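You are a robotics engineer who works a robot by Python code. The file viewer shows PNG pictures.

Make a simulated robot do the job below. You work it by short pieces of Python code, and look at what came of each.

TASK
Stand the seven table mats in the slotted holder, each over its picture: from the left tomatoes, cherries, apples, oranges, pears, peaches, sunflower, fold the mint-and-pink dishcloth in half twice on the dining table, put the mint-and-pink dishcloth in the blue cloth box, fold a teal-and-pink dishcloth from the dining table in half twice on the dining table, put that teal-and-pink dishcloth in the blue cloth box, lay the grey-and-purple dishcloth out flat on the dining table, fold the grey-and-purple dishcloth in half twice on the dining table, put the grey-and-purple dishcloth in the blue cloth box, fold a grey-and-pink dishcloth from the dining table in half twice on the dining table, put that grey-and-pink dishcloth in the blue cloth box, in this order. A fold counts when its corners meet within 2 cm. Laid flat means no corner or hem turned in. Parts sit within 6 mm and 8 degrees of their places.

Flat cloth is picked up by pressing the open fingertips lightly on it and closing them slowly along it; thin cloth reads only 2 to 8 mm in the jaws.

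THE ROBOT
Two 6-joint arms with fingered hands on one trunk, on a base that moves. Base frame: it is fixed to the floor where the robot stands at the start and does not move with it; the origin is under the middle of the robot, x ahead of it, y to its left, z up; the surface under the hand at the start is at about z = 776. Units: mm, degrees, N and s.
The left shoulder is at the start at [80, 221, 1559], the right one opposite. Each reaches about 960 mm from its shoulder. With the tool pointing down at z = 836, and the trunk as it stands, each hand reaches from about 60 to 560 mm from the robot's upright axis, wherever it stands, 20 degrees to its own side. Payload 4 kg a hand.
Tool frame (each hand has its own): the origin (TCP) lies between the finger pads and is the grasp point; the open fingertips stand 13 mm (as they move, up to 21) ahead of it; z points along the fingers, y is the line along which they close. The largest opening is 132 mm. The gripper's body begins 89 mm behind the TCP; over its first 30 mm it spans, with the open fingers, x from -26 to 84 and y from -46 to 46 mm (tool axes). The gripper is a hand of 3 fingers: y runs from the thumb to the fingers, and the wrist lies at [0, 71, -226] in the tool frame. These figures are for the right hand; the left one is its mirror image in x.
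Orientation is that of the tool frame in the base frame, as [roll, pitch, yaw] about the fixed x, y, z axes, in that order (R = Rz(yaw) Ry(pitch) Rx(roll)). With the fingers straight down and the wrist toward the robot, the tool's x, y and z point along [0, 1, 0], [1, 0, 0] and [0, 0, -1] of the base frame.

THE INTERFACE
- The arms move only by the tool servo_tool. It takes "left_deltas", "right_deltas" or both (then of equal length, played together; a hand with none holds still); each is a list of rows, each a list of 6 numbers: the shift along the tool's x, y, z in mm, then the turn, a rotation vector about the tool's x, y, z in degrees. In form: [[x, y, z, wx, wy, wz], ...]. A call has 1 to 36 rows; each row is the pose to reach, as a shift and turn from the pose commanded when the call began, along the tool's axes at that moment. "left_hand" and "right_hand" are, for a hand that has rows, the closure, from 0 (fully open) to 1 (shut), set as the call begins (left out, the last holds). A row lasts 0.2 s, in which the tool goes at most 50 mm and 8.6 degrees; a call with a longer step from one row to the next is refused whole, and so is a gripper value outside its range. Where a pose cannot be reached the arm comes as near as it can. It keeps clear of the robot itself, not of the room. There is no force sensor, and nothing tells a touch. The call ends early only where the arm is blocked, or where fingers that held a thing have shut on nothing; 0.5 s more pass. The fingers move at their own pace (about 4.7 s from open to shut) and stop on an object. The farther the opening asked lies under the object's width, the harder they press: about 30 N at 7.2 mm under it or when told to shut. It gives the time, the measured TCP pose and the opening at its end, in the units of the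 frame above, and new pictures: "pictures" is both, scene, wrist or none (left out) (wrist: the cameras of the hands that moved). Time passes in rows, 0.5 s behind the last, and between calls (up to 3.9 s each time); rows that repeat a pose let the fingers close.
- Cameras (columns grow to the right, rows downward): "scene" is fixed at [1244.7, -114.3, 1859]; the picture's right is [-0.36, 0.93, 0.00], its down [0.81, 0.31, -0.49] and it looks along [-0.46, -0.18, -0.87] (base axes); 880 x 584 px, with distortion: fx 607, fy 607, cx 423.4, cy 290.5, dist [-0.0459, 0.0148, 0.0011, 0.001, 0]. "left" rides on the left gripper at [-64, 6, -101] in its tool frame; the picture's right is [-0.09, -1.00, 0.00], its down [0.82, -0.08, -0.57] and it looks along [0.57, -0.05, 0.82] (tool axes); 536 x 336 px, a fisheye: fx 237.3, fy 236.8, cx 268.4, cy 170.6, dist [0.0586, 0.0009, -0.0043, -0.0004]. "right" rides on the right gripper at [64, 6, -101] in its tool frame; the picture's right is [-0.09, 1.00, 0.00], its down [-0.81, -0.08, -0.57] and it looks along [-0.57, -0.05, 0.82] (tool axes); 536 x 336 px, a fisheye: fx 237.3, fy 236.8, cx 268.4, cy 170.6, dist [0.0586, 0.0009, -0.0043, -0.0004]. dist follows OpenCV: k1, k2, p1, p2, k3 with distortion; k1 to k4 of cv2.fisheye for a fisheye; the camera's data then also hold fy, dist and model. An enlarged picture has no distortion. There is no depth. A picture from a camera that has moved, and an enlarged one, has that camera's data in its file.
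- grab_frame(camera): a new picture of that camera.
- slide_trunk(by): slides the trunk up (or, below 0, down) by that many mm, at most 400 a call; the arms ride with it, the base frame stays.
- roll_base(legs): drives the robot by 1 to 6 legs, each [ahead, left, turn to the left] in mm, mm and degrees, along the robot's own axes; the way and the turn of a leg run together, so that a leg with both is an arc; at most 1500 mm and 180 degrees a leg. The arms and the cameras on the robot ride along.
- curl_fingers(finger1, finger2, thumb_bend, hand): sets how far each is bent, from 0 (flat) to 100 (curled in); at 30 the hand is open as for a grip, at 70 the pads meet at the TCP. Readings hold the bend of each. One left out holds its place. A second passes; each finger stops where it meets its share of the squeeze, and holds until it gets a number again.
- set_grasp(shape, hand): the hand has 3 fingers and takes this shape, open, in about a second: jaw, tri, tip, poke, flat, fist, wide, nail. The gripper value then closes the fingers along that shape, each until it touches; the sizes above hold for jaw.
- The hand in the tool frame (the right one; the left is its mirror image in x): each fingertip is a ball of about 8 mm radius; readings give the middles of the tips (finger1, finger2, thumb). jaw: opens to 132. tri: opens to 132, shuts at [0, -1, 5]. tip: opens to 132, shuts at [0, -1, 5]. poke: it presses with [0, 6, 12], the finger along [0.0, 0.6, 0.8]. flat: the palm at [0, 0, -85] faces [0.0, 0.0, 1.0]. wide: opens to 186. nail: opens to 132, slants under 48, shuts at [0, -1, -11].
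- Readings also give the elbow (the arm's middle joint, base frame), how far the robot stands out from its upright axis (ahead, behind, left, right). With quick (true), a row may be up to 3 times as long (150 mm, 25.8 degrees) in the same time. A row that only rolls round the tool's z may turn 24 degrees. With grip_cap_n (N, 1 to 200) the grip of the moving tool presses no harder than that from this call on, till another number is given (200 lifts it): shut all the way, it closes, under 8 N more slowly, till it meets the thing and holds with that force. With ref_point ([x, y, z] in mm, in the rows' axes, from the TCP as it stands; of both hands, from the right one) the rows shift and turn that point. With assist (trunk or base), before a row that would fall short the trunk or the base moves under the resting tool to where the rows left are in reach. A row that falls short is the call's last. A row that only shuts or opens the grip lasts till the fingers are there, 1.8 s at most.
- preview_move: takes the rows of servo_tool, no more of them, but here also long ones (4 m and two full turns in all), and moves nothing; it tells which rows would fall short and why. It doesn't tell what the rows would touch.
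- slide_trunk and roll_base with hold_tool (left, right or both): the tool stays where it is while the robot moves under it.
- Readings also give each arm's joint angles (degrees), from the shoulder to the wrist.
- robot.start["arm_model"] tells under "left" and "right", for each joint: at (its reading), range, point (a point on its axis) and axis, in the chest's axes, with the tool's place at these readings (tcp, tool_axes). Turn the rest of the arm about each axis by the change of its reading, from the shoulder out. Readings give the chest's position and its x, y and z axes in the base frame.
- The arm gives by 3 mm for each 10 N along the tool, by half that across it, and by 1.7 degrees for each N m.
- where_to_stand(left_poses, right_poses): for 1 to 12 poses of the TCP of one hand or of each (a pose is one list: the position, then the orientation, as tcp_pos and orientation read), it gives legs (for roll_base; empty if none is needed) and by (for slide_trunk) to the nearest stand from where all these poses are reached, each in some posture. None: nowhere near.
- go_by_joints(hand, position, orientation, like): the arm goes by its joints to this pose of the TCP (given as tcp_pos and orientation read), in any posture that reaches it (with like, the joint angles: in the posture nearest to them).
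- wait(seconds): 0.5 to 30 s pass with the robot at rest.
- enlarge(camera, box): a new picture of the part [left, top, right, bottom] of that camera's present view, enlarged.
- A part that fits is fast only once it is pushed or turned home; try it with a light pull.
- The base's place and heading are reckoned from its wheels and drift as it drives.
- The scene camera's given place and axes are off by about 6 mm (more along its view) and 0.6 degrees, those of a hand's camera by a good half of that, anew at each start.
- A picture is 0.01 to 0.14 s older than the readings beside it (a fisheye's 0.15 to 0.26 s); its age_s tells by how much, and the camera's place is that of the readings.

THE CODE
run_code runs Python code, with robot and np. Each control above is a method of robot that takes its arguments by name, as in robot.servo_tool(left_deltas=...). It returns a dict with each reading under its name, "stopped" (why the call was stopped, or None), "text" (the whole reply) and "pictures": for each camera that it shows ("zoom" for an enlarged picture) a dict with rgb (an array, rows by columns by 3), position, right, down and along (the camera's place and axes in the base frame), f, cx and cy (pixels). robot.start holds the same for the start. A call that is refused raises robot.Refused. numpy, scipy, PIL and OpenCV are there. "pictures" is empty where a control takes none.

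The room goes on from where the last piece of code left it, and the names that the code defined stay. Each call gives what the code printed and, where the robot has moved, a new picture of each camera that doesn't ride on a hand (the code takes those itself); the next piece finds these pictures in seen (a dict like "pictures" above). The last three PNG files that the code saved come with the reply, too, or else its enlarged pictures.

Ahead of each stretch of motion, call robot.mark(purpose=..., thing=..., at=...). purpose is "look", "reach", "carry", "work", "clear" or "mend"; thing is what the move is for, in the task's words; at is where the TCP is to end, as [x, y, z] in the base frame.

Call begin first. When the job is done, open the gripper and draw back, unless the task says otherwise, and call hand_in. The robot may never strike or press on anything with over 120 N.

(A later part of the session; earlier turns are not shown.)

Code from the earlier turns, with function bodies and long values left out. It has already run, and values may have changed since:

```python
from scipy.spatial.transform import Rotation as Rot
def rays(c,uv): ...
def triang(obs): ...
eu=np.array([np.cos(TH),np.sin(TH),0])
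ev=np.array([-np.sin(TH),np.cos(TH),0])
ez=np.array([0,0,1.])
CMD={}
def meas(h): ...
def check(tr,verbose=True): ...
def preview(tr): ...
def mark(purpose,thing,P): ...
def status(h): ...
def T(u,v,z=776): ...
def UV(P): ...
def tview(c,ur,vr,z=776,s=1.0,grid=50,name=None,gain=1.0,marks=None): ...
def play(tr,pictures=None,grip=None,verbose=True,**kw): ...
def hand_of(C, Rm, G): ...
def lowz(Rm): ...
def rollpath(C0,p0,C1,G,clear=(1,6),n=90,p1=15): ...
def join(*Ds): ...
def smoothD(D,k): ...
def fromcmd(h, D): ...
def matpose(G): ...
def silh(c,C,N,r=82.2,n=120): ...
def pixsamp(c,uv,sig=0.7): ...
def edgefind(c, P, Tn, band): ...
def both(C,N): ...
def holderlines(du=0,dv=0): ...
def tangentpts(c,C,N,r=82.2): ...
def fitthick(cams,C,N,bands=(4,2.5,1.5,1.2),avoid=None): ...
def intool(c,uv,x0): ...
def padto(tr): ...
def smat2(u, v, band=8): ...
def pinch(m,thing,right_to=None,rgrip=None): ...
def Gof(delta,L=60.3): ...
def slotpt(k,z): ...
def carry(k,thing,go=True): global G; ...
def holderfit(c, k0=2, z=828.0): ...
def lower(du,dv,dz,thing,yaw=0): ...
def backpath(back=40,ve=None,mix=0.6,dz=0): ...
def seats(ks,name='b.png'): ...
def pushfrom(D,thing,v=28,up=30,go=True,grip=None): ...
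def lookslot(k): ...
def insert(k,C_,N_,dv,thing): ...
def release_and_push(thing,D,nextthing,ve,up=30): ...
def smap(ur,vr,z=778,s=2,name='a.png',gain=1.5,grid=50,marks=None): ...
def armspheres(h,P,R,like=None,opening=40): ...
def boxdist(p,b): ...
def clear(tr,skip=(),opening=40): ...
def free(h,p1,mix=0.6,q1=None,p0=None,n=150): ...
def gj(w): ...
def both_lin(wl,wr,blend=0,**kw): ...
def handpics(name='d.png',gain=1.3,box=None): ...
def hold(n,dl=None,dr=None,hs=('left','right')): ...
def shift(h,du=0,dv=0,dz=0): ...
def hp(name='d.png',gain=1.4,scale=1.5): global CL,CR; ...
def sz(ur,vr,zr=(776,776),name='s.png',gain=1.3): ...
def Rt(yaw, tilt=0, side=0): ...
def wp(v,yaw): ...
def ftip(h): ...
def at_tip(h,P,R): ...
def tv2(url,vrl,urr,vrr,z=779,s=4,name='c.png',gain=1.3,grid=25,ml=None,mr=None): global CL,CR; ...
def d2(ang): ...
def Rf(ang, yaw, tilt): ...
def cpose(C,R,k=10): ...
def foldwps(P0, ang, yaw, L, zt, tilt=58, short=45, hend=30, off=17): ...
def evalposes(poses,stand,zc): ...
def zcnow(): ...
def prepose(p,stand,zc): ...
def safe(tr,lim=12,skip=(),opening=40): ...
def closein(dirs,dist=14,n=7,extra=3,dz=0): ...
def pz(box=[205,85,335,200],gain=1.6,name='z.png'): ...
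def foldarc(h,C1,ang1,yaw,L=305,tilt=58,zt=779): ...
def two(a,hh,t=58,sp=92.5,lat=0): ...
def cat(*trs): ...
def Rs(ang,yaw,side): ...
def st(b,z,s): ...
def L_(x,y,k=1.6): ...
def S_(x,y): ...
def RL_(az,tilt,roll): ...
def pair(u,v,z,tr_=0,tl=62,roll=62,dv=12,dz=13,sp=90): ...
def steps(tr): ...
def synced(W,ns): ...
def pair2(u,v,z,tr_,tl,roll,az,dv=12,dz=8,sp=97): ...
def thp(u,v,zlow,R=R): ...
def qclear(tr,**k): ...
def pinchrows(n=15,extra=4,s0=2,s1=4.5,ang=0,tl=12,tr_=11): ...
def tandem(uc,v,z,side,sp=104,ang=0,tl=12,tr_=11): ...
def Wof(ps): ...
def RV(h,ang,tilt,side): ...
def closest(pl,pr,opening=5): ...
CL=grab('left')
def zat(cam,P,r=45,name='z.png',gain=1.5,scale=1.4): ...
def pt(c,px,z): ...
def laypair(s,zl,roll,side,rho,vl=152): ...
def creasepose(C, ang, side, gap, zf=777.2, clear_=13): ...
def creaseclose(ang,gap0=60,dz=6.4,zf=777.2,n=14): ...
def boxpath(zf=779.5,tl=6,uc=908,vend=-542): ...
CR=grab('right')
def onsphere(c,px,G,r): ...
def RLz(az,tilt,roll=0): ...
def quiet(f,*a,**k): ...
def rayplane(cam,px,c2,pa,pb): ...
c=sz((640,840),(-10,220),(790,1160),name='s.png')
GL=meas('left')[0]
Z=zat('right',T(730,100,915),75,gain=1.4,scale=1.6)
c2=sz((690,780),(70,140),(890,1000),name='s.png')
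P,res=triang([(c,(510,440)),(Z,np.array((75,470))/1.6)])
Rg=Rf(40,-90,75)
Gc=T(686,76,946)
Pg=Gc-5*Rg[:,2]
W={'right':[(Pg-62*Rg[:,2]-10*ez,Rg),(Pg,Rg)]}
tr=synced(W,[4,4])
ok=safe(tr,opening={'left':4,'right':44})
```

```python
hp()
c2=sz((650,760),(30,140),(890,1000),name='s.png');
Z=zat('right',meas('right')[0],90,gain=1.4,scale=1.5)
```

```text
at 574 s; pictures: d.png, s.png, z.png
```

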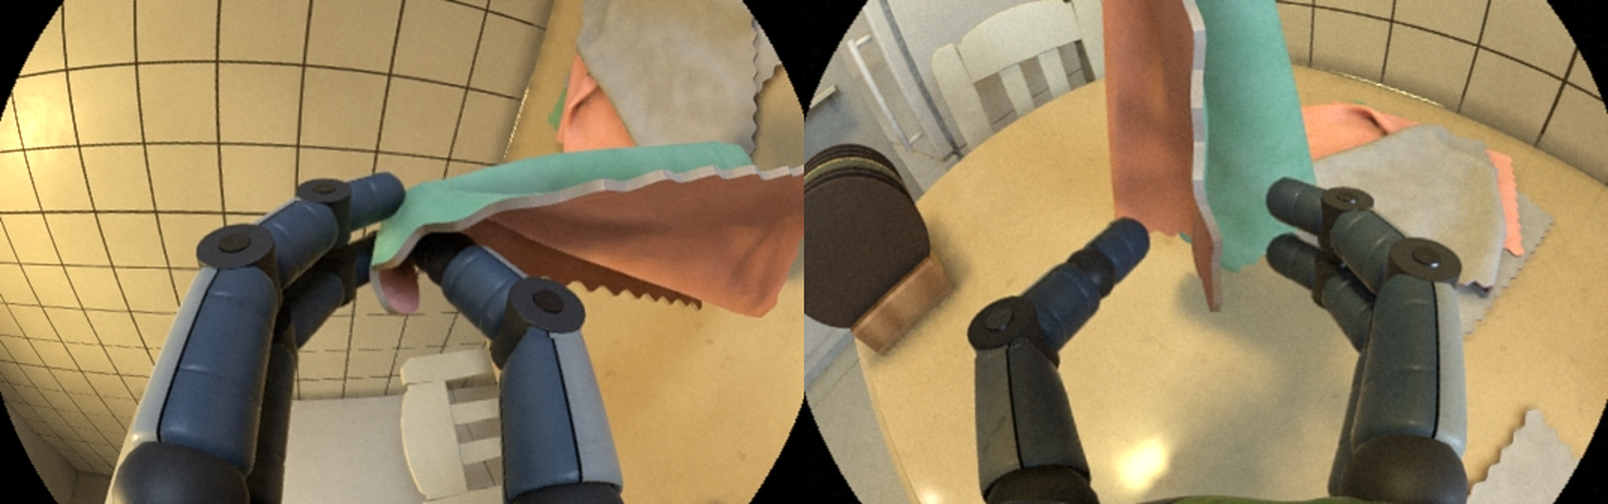

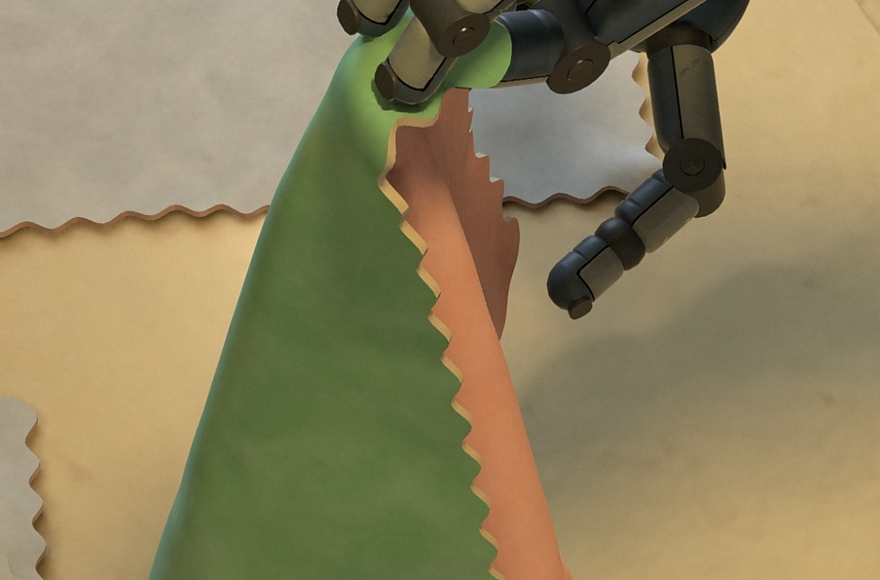

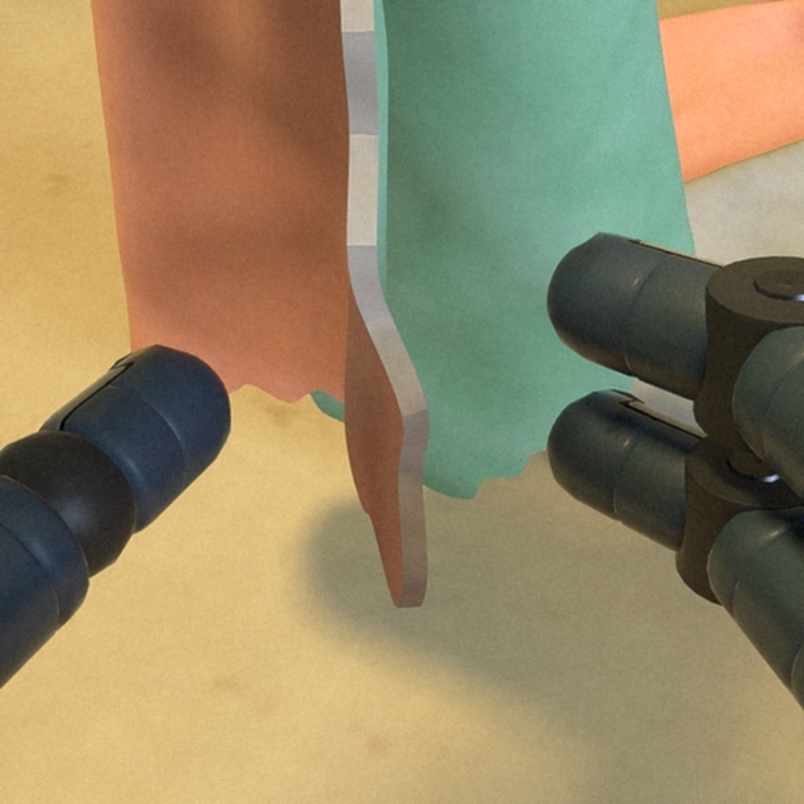

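```python
PRm,RRm=meas('right')
P,res=triang([(c2,(516,217)),(Z,np.array((412,603))/1.5)]); print(UV(P),np.round(res,1),'tool',(RRm.T@(P-PRm)).round(1),np.linalg.norm(PRm-GL))
play({'right':[CMD['right']]*2},grip={'right':1},grip_cap_n=10); status('right')
def RR_(az,tilt,roll): return Rf(az,-90,tilt)@Rot.from_rotvec([0,0,-np.radians(roll)]).as_matrix()
def hold2(u,v0,z,tilt,roll,sp,ang=0):
    C=T(u,v0,z); b=d2(ang+90)
    return (C+b*sp/2,RL_(ang,tilt,roll)),(C-b*sp/2,RR_(ang,tilt,roll))
V0=140; SP=216
mid=((T(690,205,1100),RL_(0,75,82)),(T(665,35,1000),RR_(20,74,40)))
print(np.linalg.norm(mid[0][0]-mid[1][0]))
ps=[mid,hold2(590,V0,1045,72,78,SP)]
tr=synced(Wof(ps),[6,6]); ok=safe(tr,opening=4); check(tr)
ps2=[hold2(u,V0,z,t,r_,SP) for u,z,t,r_ in ((580,1018,70,78),(635,997,70,78),(668,977,68,76),(715,935,66,74),(750,890,64,72),(715,872,62,68),(670,835,62,64),(645,809,62,64))]
tr2=synced(Wof(ps+ps2),[6,6,2,3,2,3,3,3,3,3]); safe(tr2,opening=4); check(tr2)
```

```text
[665.2  59.5 936.8] [0.3 0.3] tool [-16.2  -0.  -17.7] 223.92699703251515
right at [681.6  73.1 948.1] err [-0.7  0.2  0.8] ang [0.1 0.1 0.1] w 0.0 t 577.4
right tips [[12.6, 6.2, 5.6], [-11.4, 5.6, 6.8], [-0.1, -6.5, 5.1]] low z [950.8 927.3 937.7] bend [71.0, 71.0, 70.0]
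198.80895352071047
clear: {'col left': 46, 'col right': 51, 'arms': 45}
left 12 rows; q end [ -9.  -14.6 142.9   6.9 -95.5  11.2] min [ -23.9  -14.6  125.    -7.  -103.5   11.2] max [ -9.   16.  142.9   6.9 -95.5  15.4] maxstep 4.5 elbow/wrist end [ 105.2  270.5  998.   396.8  262.8 1180.4] low z [ 993.7 1180.4]
right 12 rows; q end [-38.9 -10.9 139.7 -17.2 -99.2  46. ] min [-38.9 -13.5 105.7 -17.2 -99.2  21.4] max [ -0.6  -6.3 139.7  73.5 -72.4  46. ] maxstep 10.7 elbow/wrist end [ 196.9 -193.5  995.3  397.    16.7 1180.1] low z [ 993.8 1013. ]
clear: {'col left': 43, 'mats left': 33, 'table left': 6, 'col right': 51, 'table right': 6, 'arms': 45}
left 36 rows; q end [ -5.6 -10.4 102.7  18.4 -68.9  11.9] min [ -24.   -17.4   98.7   -7.1 -103.5   10.4] max [ -5.6  16.2 142.9  18.4 -68.9  15.4] maxstep 5.2 elbow/wrist end [132.6 268.  994.8 475.7 278.9 970.9] low z [993.7 970.9]
right 36 rows; q end [-26.1 -11.4 103.5   0.9 -62.6  50. ] min [-39.8 -13.3 101.3 -17.1 -99.2  21.4] max [ -0.6   2.9 139.6  74.1 -62.6  50. ] maxstep 10.0 elbow/wrist end [ 189.6 -189.3  995.5  475.8    0.   970.7] low z [993.8 970.7]
at 577 s; pictures: scene
```

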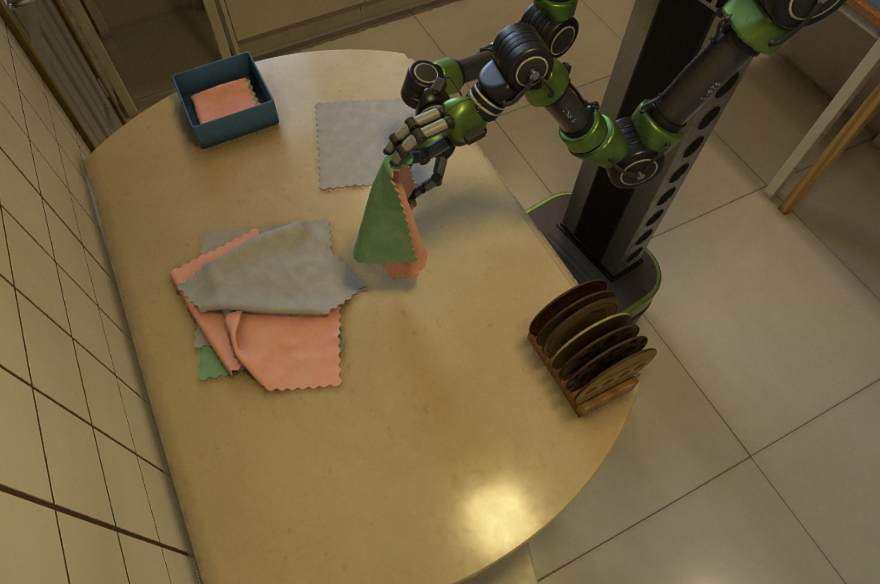

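```python
SP=218
mid=((T(705,205,1140),RL_(0,77,82)),(T(668,30,1050),RR_(18,75,45)))
print(np.linalg.norm(mid[0][0]-mid[1][0]))
ps=[mid,hold2(600,V0,1048,74,80,SP)]
tr=synced(Wof(ps),[6,7]); ok=safe(tr,opening=4); check(tr)
print([round(np.linalg.norm(a[0]-b[0])) for a,b in zip(tr['left'],tr['right'])])
if ok:
    mark('work','teal-and-pink dishcloth',ps[-1][1][0])
    play(tr); status('left'); status('right')
```

```text
200.2348620994856
clear: {'col left': 48, 'col right': 59, 'arms': 46}
left 14 rows; q end [ -9.3 -14.1 141.8   5.4 -93.2   9.5] min [ -23.9  -14.1  124.8   -7.  -105.4    9.5] max [ -9.3  16.5 141.8   5.4 -93.2  15.3] maxstep 5.3 elbow/wrist end [ 109.   270.7  997.5  402.4  261.4 1177.1] low z [ 994.  1177.1]
right 14 rows; q end [-38.3 -10.5 138.6 -19.  -97.8  43.6] min [-38.3 -11.4 106.5 -19.  -97.8  22.3] max [ -0.6  -6.2 138.8  73.2 -75.1  43.6] maxstep 8.5 elbow/wrist end [ 198.6 -191.2  995.   402.5   18.1 1176.7] low z [ 993.8 1018.1]
[219, 209, 197, 190, 188, 192, 200, 209, 213, 215, 215, 216, 217, 218]
left at [ 599.1  248.7 1048.4] err [-0.9 -0.3  0.4] ang [-0.  -0.1  0. ] w 0.0 t 581.2
right at [ 599.9   31.6 1048.8] err [-0.1  0.6  0.8] ang [ 0.2 -0.  -0. ] w 0.0 t 581.2
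left tips [[-11.8, 6.0, 5.6], [11.7, 5.1, 5.5], [0.5, -6.2, 5.6]] low z [1046.5 1041.8 1031.9] bend [70.0, 71.0, 70.0]
right tips [[12.6, 6.2, 5.6], [-11.4, 5.6, 6.8], [0.1, -5.8, 4.9]] low z [1047.2 1042.3 1033. ] bend [70.0, 71.0, 70.0]
at 581 s; pictures: scene
```

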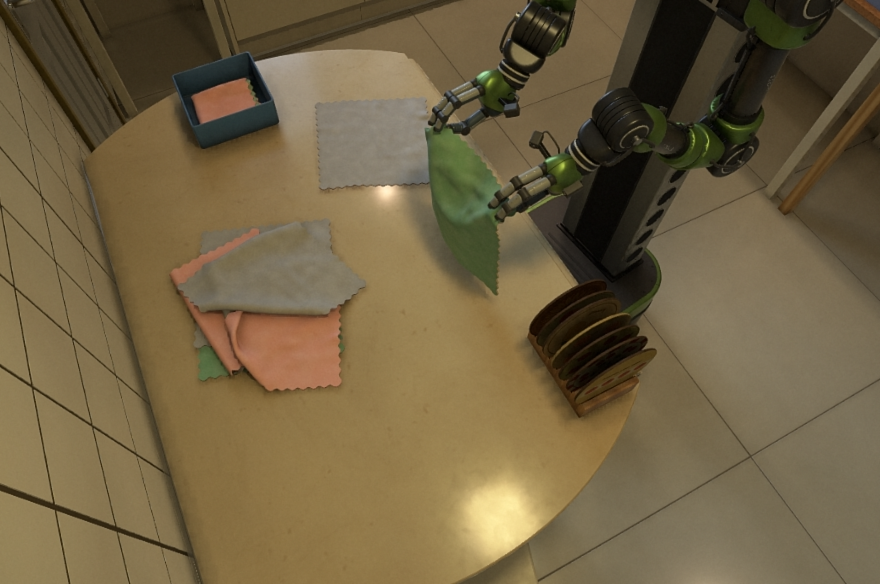

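```python
hp()
c=sz((560,700),(-10,290),(790,1060),name='s.png');
```

```text
at 583 s; pictures: d.png, s.png
```

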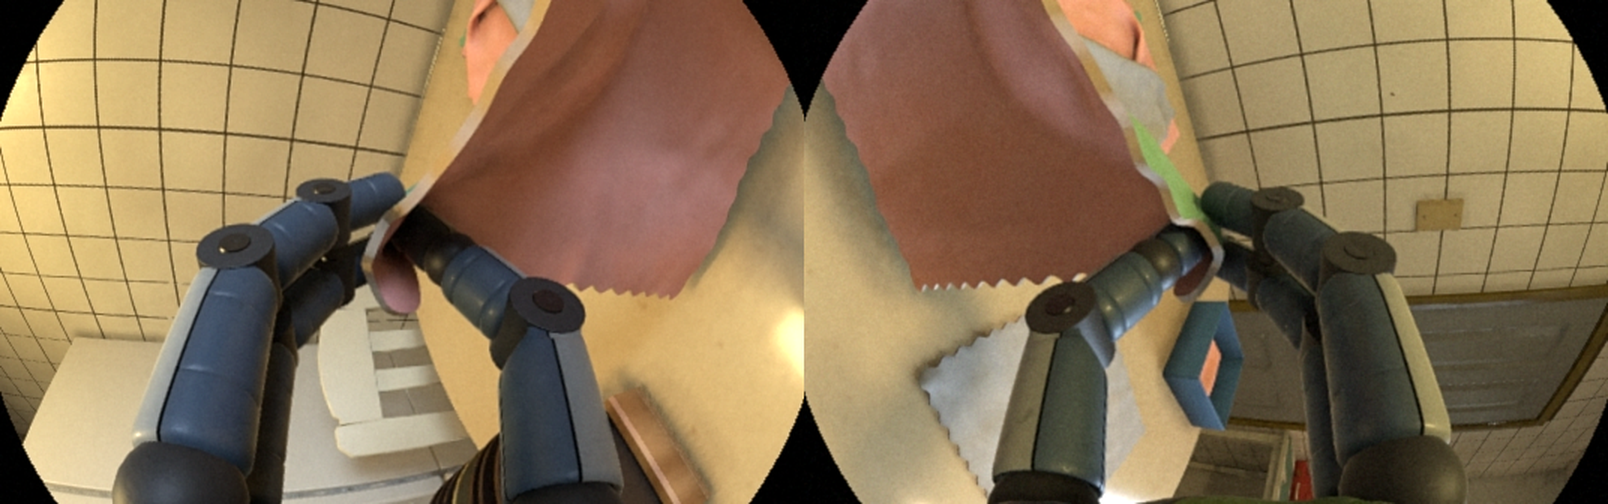

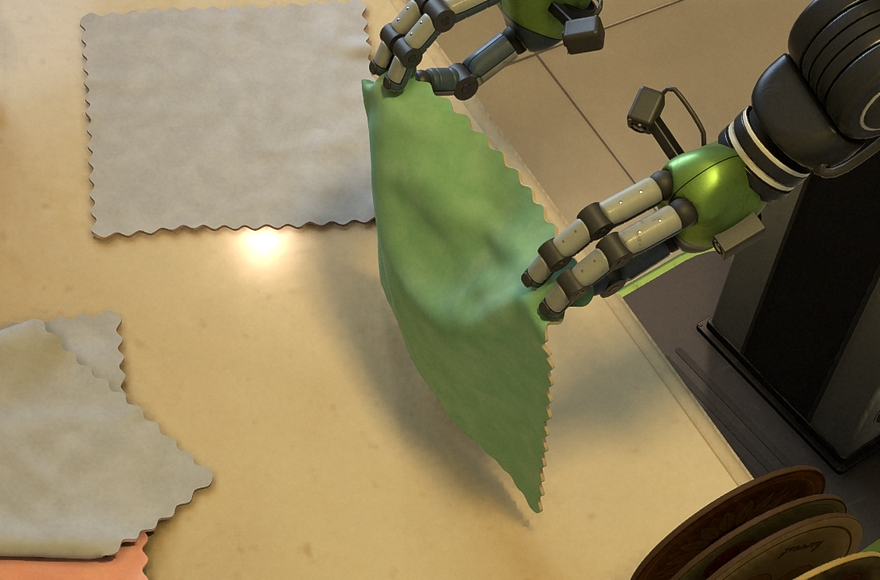

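```python
P,res=triang([(c,(538,512)),(CL,(678/1.5,297/1.5))]); print('A',UV(P),np.round(res,1))
for px in ((920,288),(900,215),(860,140)):
    d=rays(CR,((px[0]-804)/1.5,px[1]/1.5))[0]; p=np.array(CR['position']); print(px,[UV(p+d*((z-p[2])/d[2])).round().tolist() for z in (790,800)])
for px in ((678,297),(730,205),(785,90)):
    d=rays(CL,(px[0]/1.5,px[1]/1.5))[0]; p=np.array(CL['position']); print(px,[UV(p+d*((z-p[2])/d[2])).round().tolist() for z in (790,800)])
```

```text
A [600.  284.9 804.1] [1. 1.]
(920, 288) [[600.0, 7.0, 790.0], [597.0, 10.0, 800.0]]
(900, 215) [[622.0, 64.0, 790.0], [618.0, 65.0, 800.0]]
(860, 140) [[624.0, 131.0, 790.0], [620.0, 129.0, 800.0]]
(678, 297) [[605.0, 289.0, 790.0], [602.0, 286.0, 800.0]]
(730, 205) [[614.0, 205.0, 790.0], [611.0, 204.0, 800.0]]
(785, 90) [[618.0, 107.0, 790.0], [615.0, 110.0, 800.0]]
at 583 s; pictures: none, as the robot has not moved
```

```python
ps=[hold2(u,V0,z,t,r_,SP) for u,z,t,r_ in ((575,1028,73,80),(625,1006,72,78),(655,986,70,78),(700,941,67,76),(740,897,64,72),(714,874,62,68),(672,843,62,65),(655,828,62,64))]
tr=synced(Wof(ps),[3,3,2,3,3,3,3,2]); ok=safe(tr,opening=4); check(tr)
if ok:
    mark('work','teal-and-pink dishcloth',ps[-1][1][0])
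    play(tr)
```

```text
clear: {'col left': 42, 'mats left': 36, 'table left': 25, 'table right': 25, 'arms': 46}
left 22 rows; q end [ -5.6  -8.9 104.4  18.1 -72.1  12.9] min [ -9.6 -19.3 101.2   5.2 -92.7   9.4] max [ -5.6   4.2 143.1  18.1 -72.1  13.7] maxstep 5.3 elbow/wrist end [141.8 268.7 994.1 485.7 279.9 989.9] low z [993.6 989.9]
right 22 rows; q end [-24.7 -10.2 105.5   1.6 -65.9  48.7] min [-41.7 -14.6 103.7 -20.1 -97.6  38. ] max [-19.5   1.9 139.4   2.  -65.9  48.7] maxstep 4.7 elbow/wrist end [ 194.6 -184.1  995.1  485.8   -0.9  989.8] low z [994.  989.8]
left at [654.5 248.7 828.2] err [-0.5 -0.3  0.2] ang [ 0.  -0.   0.5] w 0.0 t 587.7
right at [654.6  30.9 828.4] err [-0.4 -0.1  0.4] ang [-0.1  0.3 -0. ] w 0.0 t 587.7
at 588 s; pictures: scene
```

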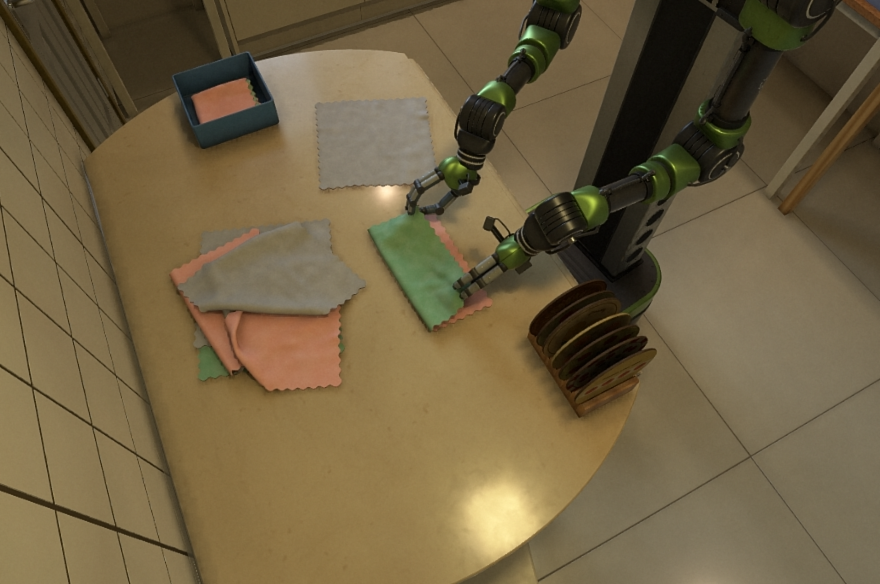

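```python
hp()
smap((560,800),(-40,320),z=779,s=3,name='a.png',gain=1.3,grid=25)
tv2((560,700),(150,310),(560,700),(-30,130),z=778.5,s=4,name='c.png',gain=1.4,grid=25)
```

```text
at 588 s; pictures: d.png, a.png, c.png
```

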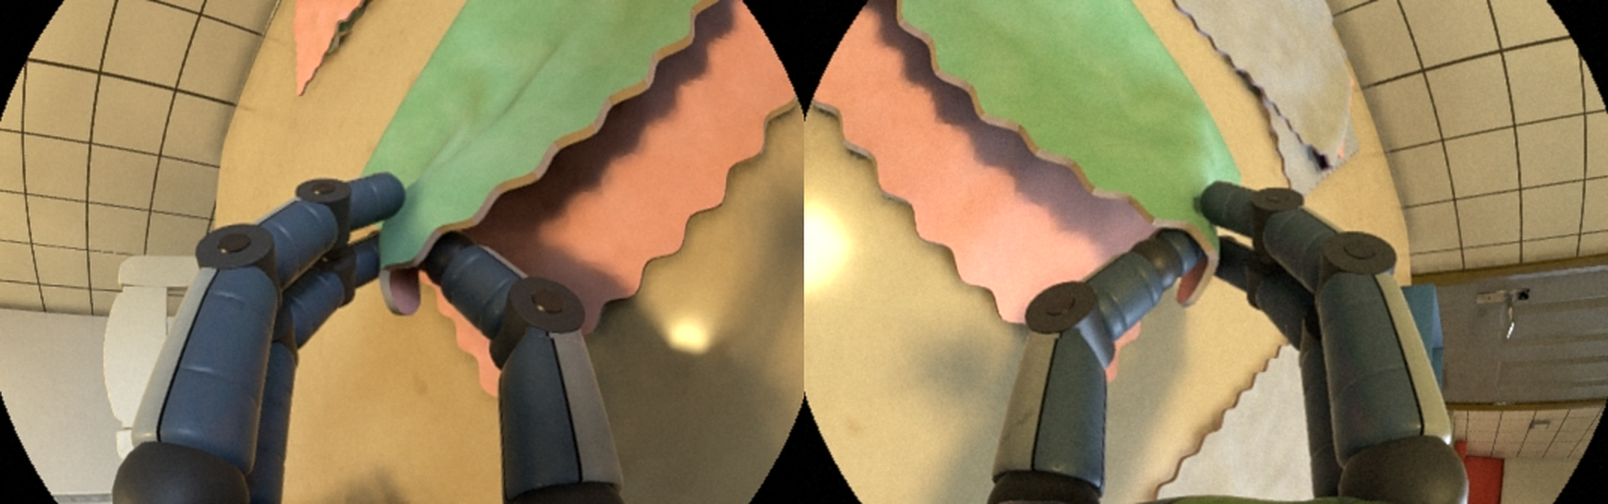

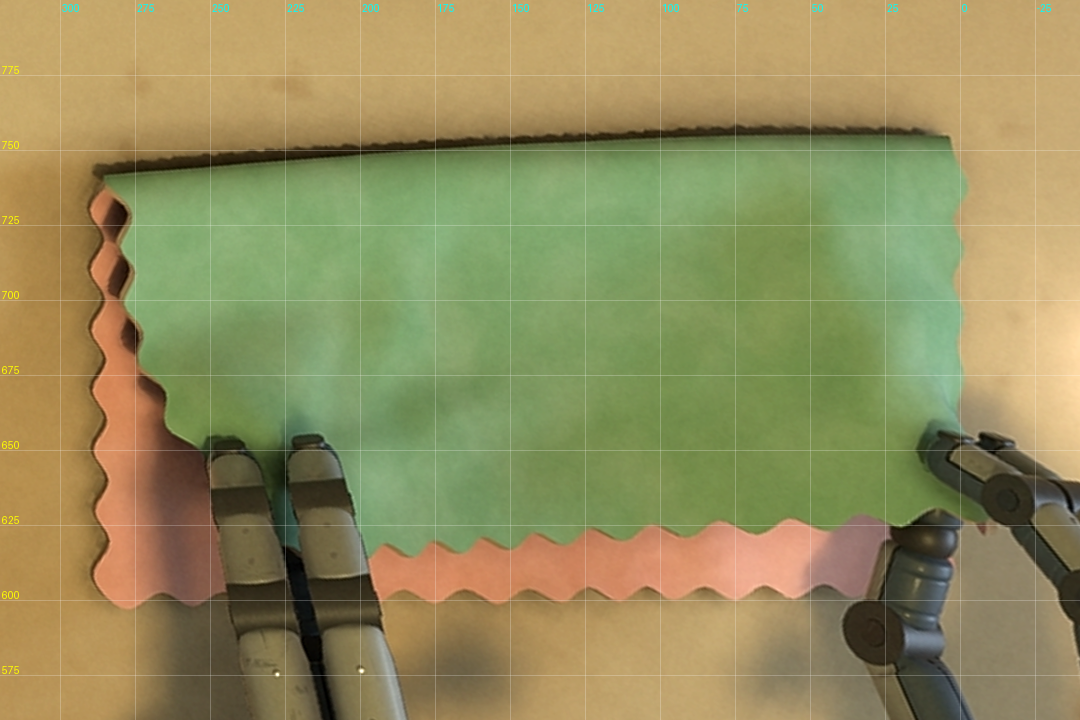

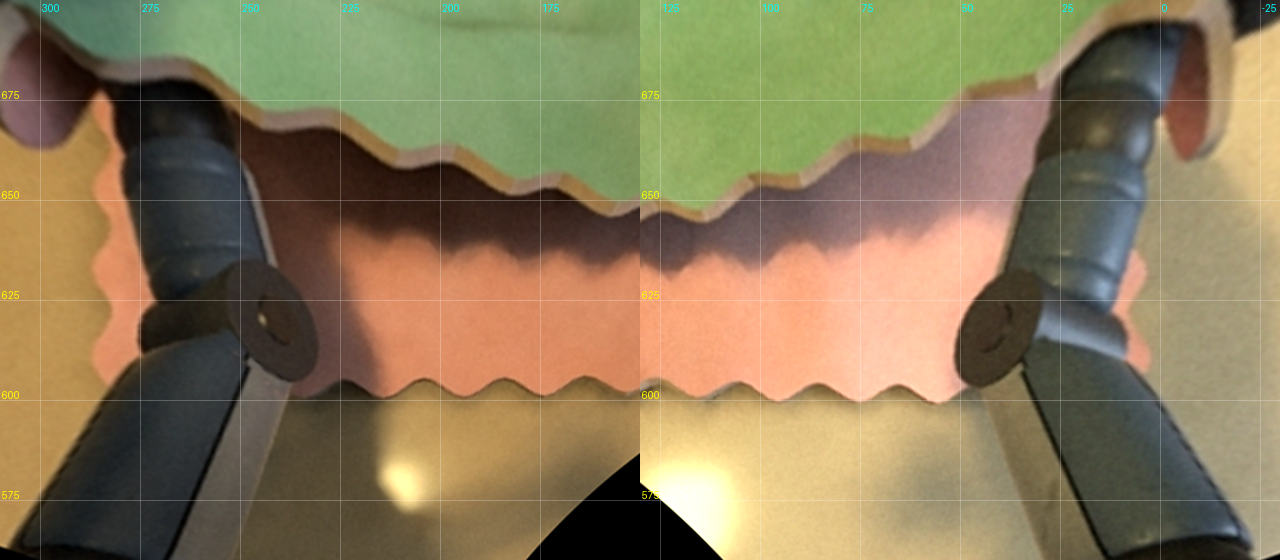

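```python
pl=(T(633,250,809),RL_(0,62,64)); pr=(T(627,25,809),RR_(0,62,64))
tr=synced(Wof([(pl,pr)]),[4]); ok=safe(tr,opening=4)
mark('work','teal-and-pink dishcloth',pr[0])
play(tr)
```

```text
clear: {'col left': 50, 'mats left': 31, 'table left': 6, 'table right': 6}
left at [632.9 250.6 809.1] err [-0.1  0.6  0.1] ang [ 0.  -0.   0.5] w 0.0 t 589.1
right at [626.6  25.5 809.1] err [-0.4  0.5  0.1] ang [-0.2  0.4 -0.1] w 0.0 t 589.1
at 589 s; pictures: scene
```

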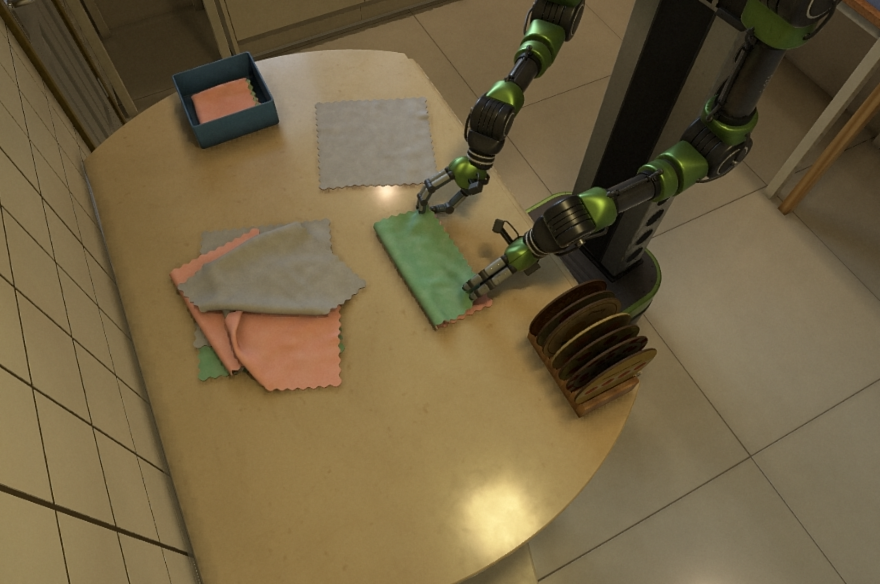

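```python
hp()
c=smap((560,800),(-40,320),z=779,s=3,name='a.png',gain=1.3,grid=25)
tview(CL,(560,700),(130,310),z=778.5,s=4,name='b.png',gain=1.4,grid=25);
```

```text
at 589 s; pictures: d.png, a.png, b.png
```

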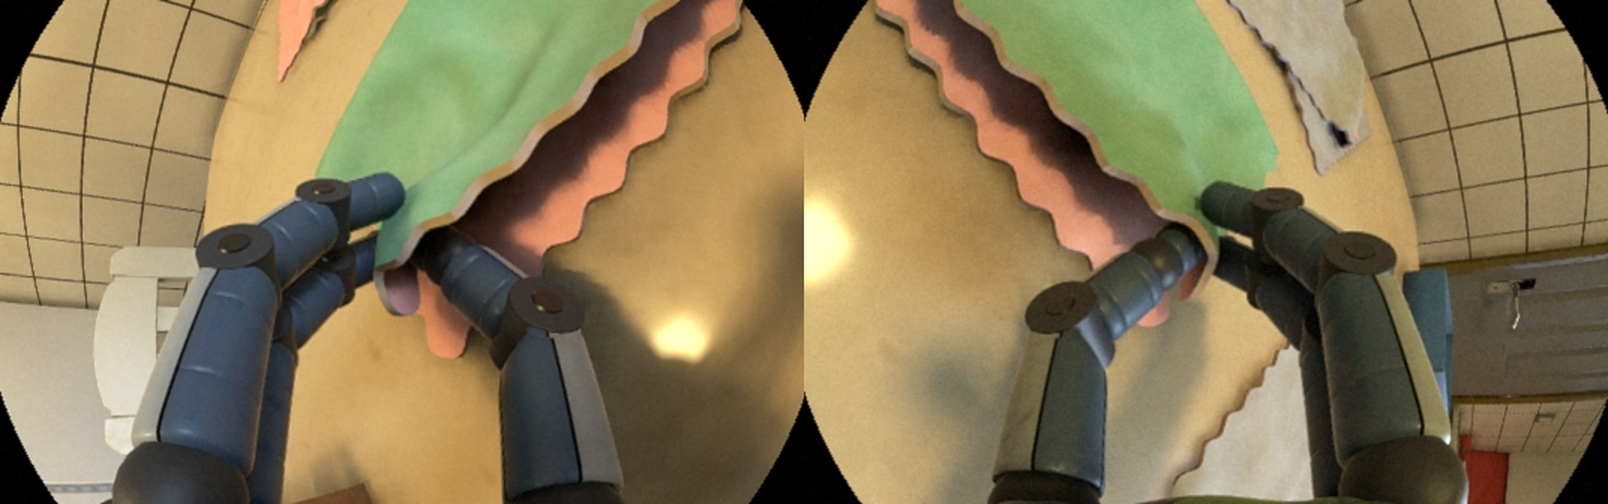

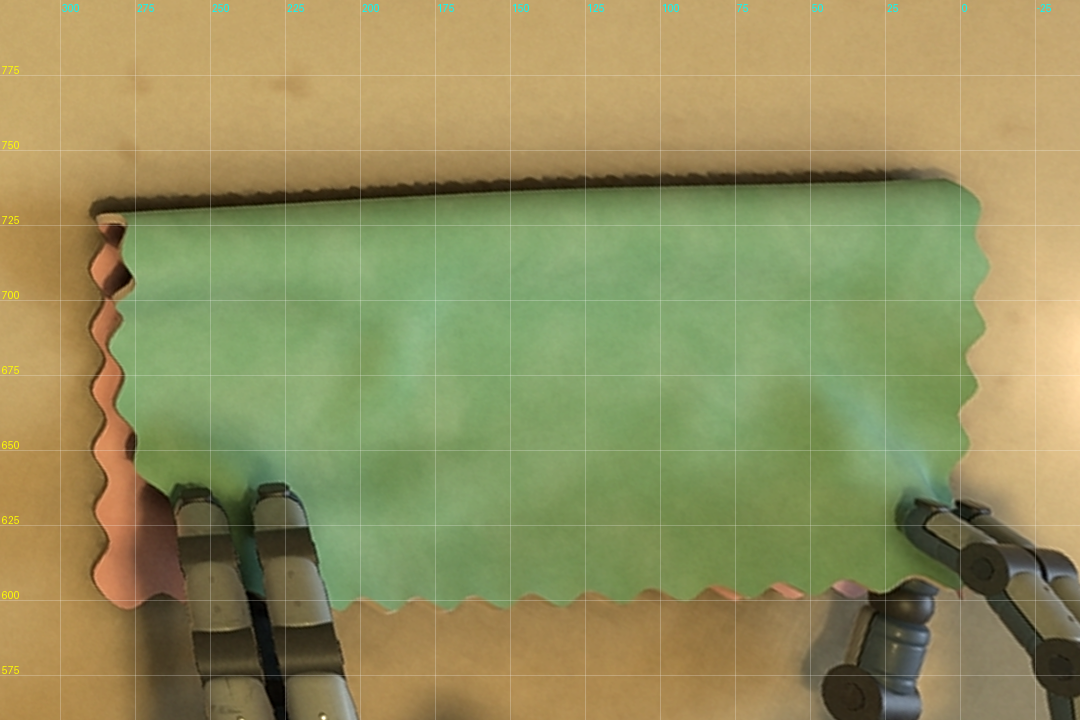

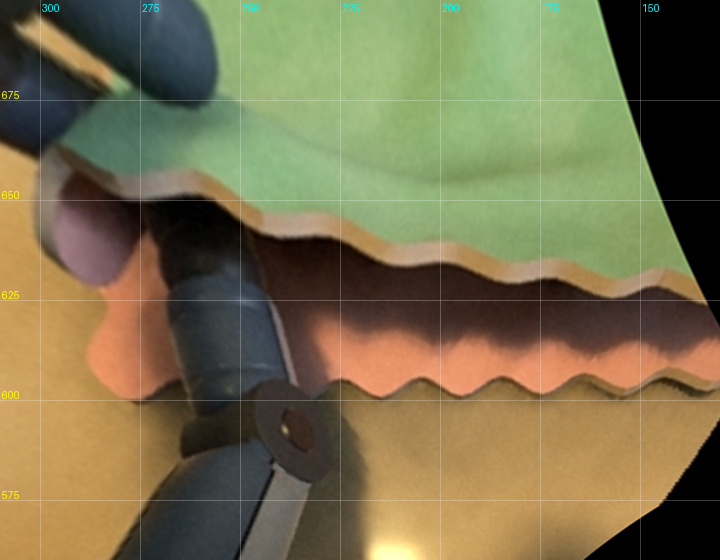

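```python
pl=(T(632,250,808),RL_(0,62,64)); pr=(T(622,25,808),RR_(0,62,64))
play(synced(Wof([(pl,pr)]),[1]))
ps=[((pl[0]-2*eu+1*ez,pl[1]),(pr[0]-2*eu+1*ez,pr[1])),((pl[0]-50*eu+6*ev+2*ez,pl[1]),(pr[0]-50*eu-6*ev+2*ez,pr[1]))]
tr=synced(Wof(ps),[4,4]); ok=safe(tr,opening=22)
mark('clear','teal-and-pink dishcloth',ps[-1][1][0])
play(tr,grip={'left':gj(22),'right':gj(22)},grip_cap_n=7)
```

```text
left at [631.8 249.3 808.3] err [-0.2 -0.7  0.3] ang [ 0.  -0.   0.5] w 0.0 t 589.7
right at [622.   24.8 808.3] err [-0.  -0.2  0.3] ang [-0.1  0.3 -0. ] w 0.0 t 589.7
clear: {'col left': 33, 'mats left': 27, 'table left': 6, 'table right': 6}
left at [581.7 255.9 810.6] err [-0.3 -0.1  0.6] ang [ 0.  -0.   0.5] w 22.1 t 592.4
right at [571.6  18.9 811. ] err [-0.4 -0.1  1. ] ang [-0.2  0.4 -0.1] w 22.6 t 592.4
at 592 s; pictures: scene
```

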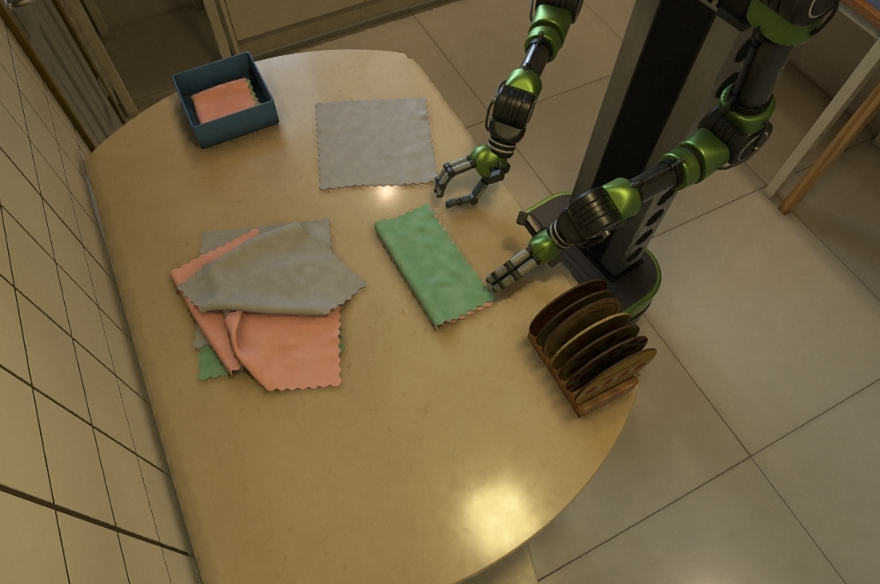

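```python
c=smap((560,800),(-40,320),z=780,s=3,name='a.png',gain=1.3,grid=25)
tv2((560,720),(170,320),(560,720),(-30,120),z=780,s=4,name='c.png',gain=1.4,grid=25)
```

```text
at 592 s; pictures: a.png, c.png
```

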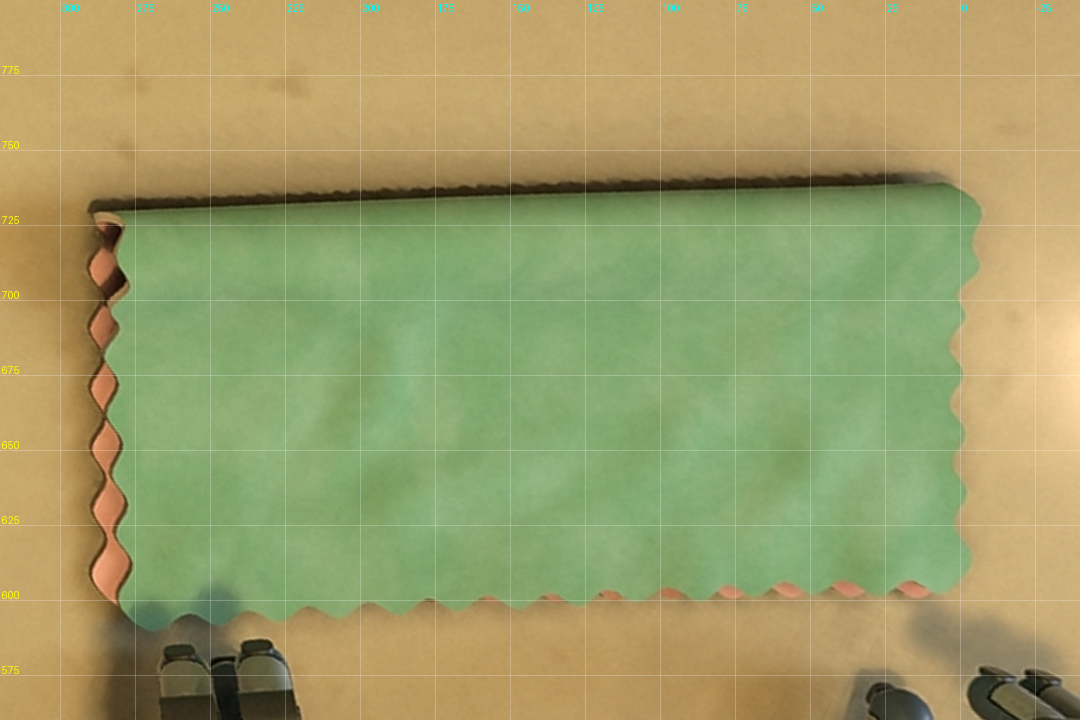

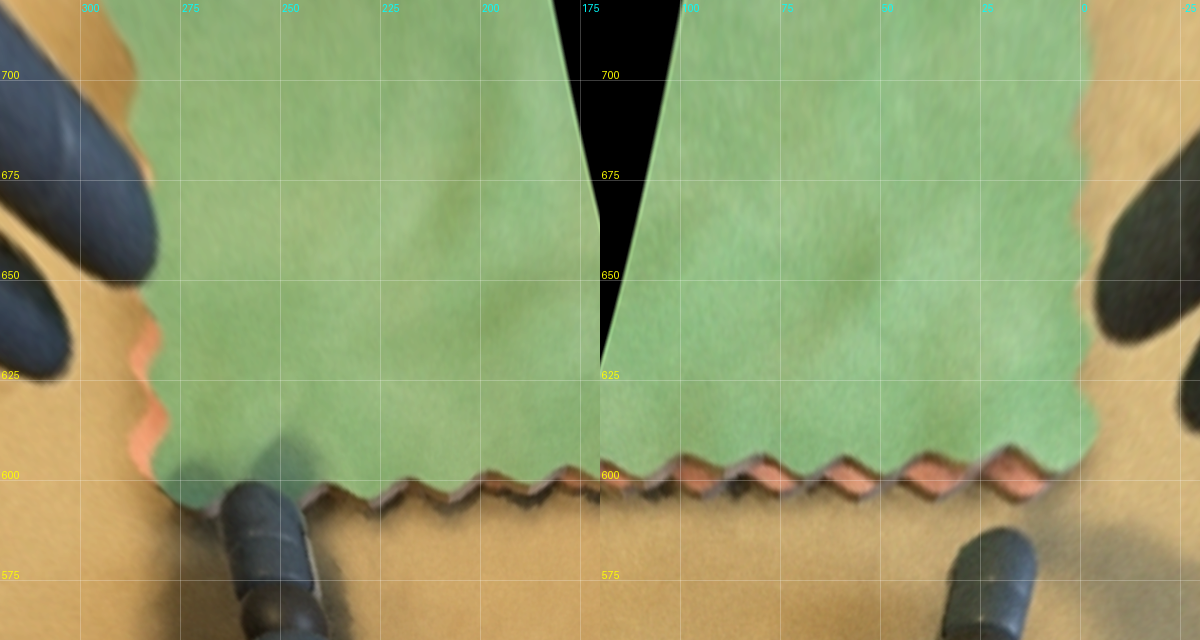

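```python
ang=1.4; TL,TR=15,14
pl,pr=T(620,143,793.7),T(720,145.5,794.0)
W={'left':[(T(580,245,845),RL_(0,56,52)),(T(590,200,865),RL_(0,38,28)),(pl+45*ez,RV('left',ang,TL,2.5))],
   'right':[(T(585,20,845),RR_(0,54,50)),(T(670,80,875),RR_(0,22,22)),(pr+45*ez,RV('right',ang,TR,-2.5))]}
tr=synced(W,[3,5,5]); ok=safe(tr,lim=5,opening=56); check(tr); preview(tr)
```

```text
clear: {'col left': 33, 'mats left': 28, 'table left': 7, 'col right': 59, 'table right': 7, 'arms': 13}
left 17 rows; q end [-16.9   4.1 102.   34.5 -85.2  98.6] min [-16.9 -19.7 102.   20.3 -90.4  10.5] max [ -3.1   4.1 118.3  35.5 -69.9  98.6] maxstep 6.9 elbow/wrist end [ 225.9  258.5  999.5  560.2  202.8 1059.5] low z [993.7 978.7]
right 17 rows; q end [-17.1  40.5  47.2  39.7 -84.1 115.6] min [-31.9 -21.4  47.2  -1.  -90.7  57.6] max [-17.   40.5 118.2  39.7 -61.6 115.6] maxstep 10.8 elbow/wrist end [ 466.5  -55.8 1111.2  776.2   85.2 1060.5] low z [994.  978.5]
every row is in reach
left fingertips at the last pose, as now bent (base frame): [[572.0, -306.0, 838.0], [555.0, -290.0, 832.0], [537.0, -328.0, 834.0]]
right fingertips at the last pose, as now bent (base frame): [[621.0, -399.0, 833.0], [603.0, -383.0, 839.0], [638.0, -362.0, 835.0]]
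at 592 s; pictures: scene
```

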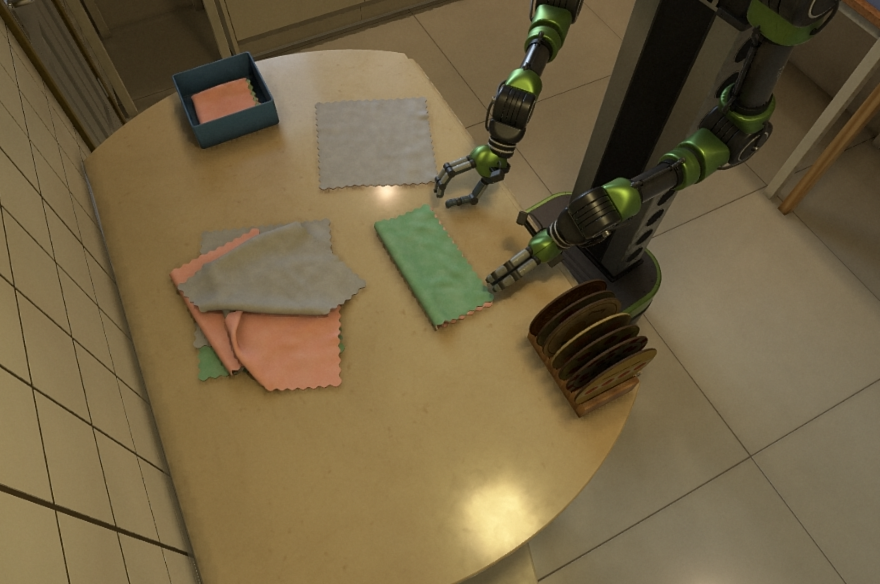

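```python
W['left']=[shift('left',du=-10,dz=8),(T(575,240,850),RL_(0,54,48)),(T(592,195,865),RL_(0,36,26)),(pl+45*ez,RV('left',ang,TL,2.5))]
W['right']=[shift('right',du=-2,dz=10),(T(590,25,850),RR_(0,52,48)),(T(670,80,875),RR_(0,22,22)),(pr+45*ez,RV('right',ang,TR,-2.5))]
tr=synced(W,[1,3,5,5]); ok=safe(tr,lim=5,opening=56)
mark('reach','teal-and-pink dishcloth',pl)
play(tr,grip={'left':gj(56),'right':gj(56)})
tv2((560,760),(-30,320),(560,760),(-30,320),z=781,s=2.2,name='c.png',gain=1.4,grid=25)
status('left');status('right')
```

```text
clear: {'col left': 32, 'mats left': 29, 'table left': 3, 'table right': 4, 'arms': 11}
left at [619.6 142.8 839.4] err [-0.4 -0.2  0.7] ang [ 0.2 -0.1  0. ] w 55.4 t 596.6
right at [719.3 145.7 838.8] err [-0.7  0.2 -0.2] ang [-0.2 -0.   0.3] w 55.0 t 596.6
left tips [[-11.8, 36.2, 4.8], [12.8, 36.4, 5.0], [-0.5, -36.9, 3.6]] low z [831.3 824.7 825.6] bend [53.0, 53.0, 53.0]
right tips [[11.8, 34.7, 5.2], [-11.6, 35.9, 5.3], [-0.5, -36.9, 4.4]] low z [824.6 830.2 823.9] bend [53.0, 53.0, 53.0]
at 597 s; pictures: scene, c.png
```

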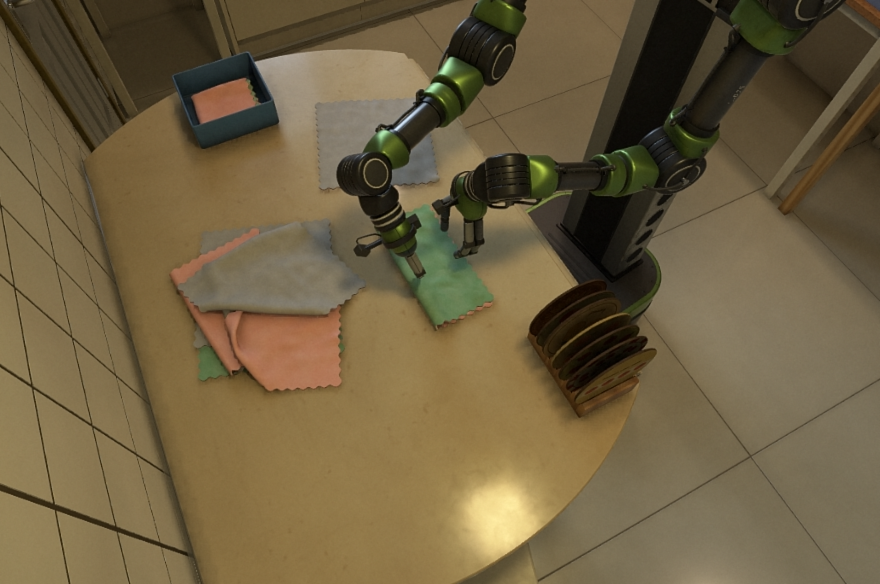

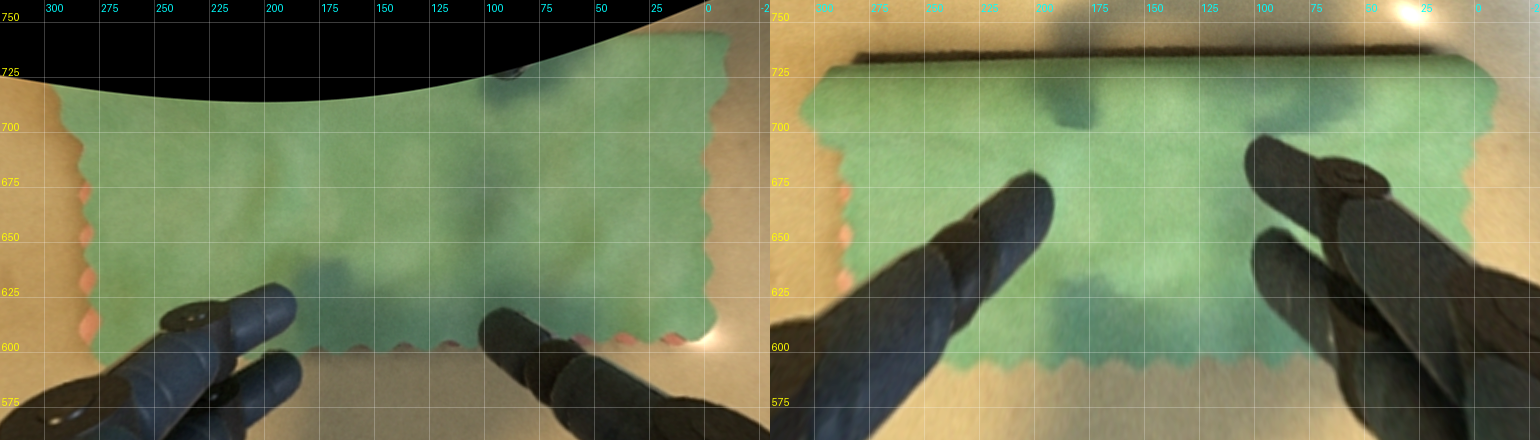

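```python
pl,pr=T(620.5,143,793.1),T(719.5,146,794.2)
W={'left':[(pl+12*ez,RV('left',ang,TL,3)),(pl,RV('left',ang,TL,3))],'right':[(pr+12*ez,RV('right',ang,TR,-2.1)),(pr,RV('right',ang,TR,-2.1))]}
tr=synced(W,[2,2])
play(tr); status('left'); status('right')
def pinchrows(n=14,extra=2,sl=(3,5.5),sr=(2.1,5),ang=0,tl=12,tr_=11):
    out={'left':[],'right':[]}
    for i in range(n+extra):
        f=min(1,(i+1)/n)**1.5
        out['left'].append((CMD['left'][0],RV('left',ang,tl,sl[0]+(sl[1]-sl[0])*f))); out['right'].append((CMD['right'][0],RV('right',ang,tr_,-(sr[0]+(sr[1]-sr[0])*f))))
    return out
play(pinchrows(ang=ang,tl=TL,tr_=TR),grip={'left':1,'right':1},grip_cap_n=7); status('left'); status('right')
```

```text
left at [620.1 142.9 794.9] err [-0.4 -0.1  1.8] ang [ 0.2 -0.   0.1] w 55.4 t 597.9
right at [719.4 146.3 795.2] err [-0.1  0.3  1. ] ang [-0.1  0.4  0.1] w 55.2 t 597.9
left tips [[-11.8, 36.2, 4.8], [12.8, 36.4, 5.0], [-0.5, -36.9, 3.6]] low z [787.1 780.5 780.8] bend [53.0, 53.0, 53.0]
right tips [[13.4, 35.8, 4.4], [-11.6, 35.9, 5.3], [-0.5, -36.9, 4.4]] low z [781.2 786.2 780.6] bend [53.0, 53.0, 53.0]
left at [620.7 142.5 795.2] err [ 0.2 -0.5  2.1] ang [0.2 0.  0. ] w 0.0 t 604.0
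right at [719.1 146.5 795.8] err [-0.4  0.5  1.6] ang [-0.2 -0.1  0.1] w 0.0 t 604.0
left tips [[-12.1, 8.2, 7.3], [11.9, 11.0, 4.4], [0.0, -8.9, 4.7]] low z [784.  780.9 780.9] bend [69.0, 68.0, 70.0]
right tips [[12.0, 10.8, 5.8], [-12.3, 8.4, 7.0], [-0.6, -10.4, 5.2]] low z [780.3 784.8 781. ] bend [68.0, 69.0, 70.0]
at 604 s; pictures: scene
```

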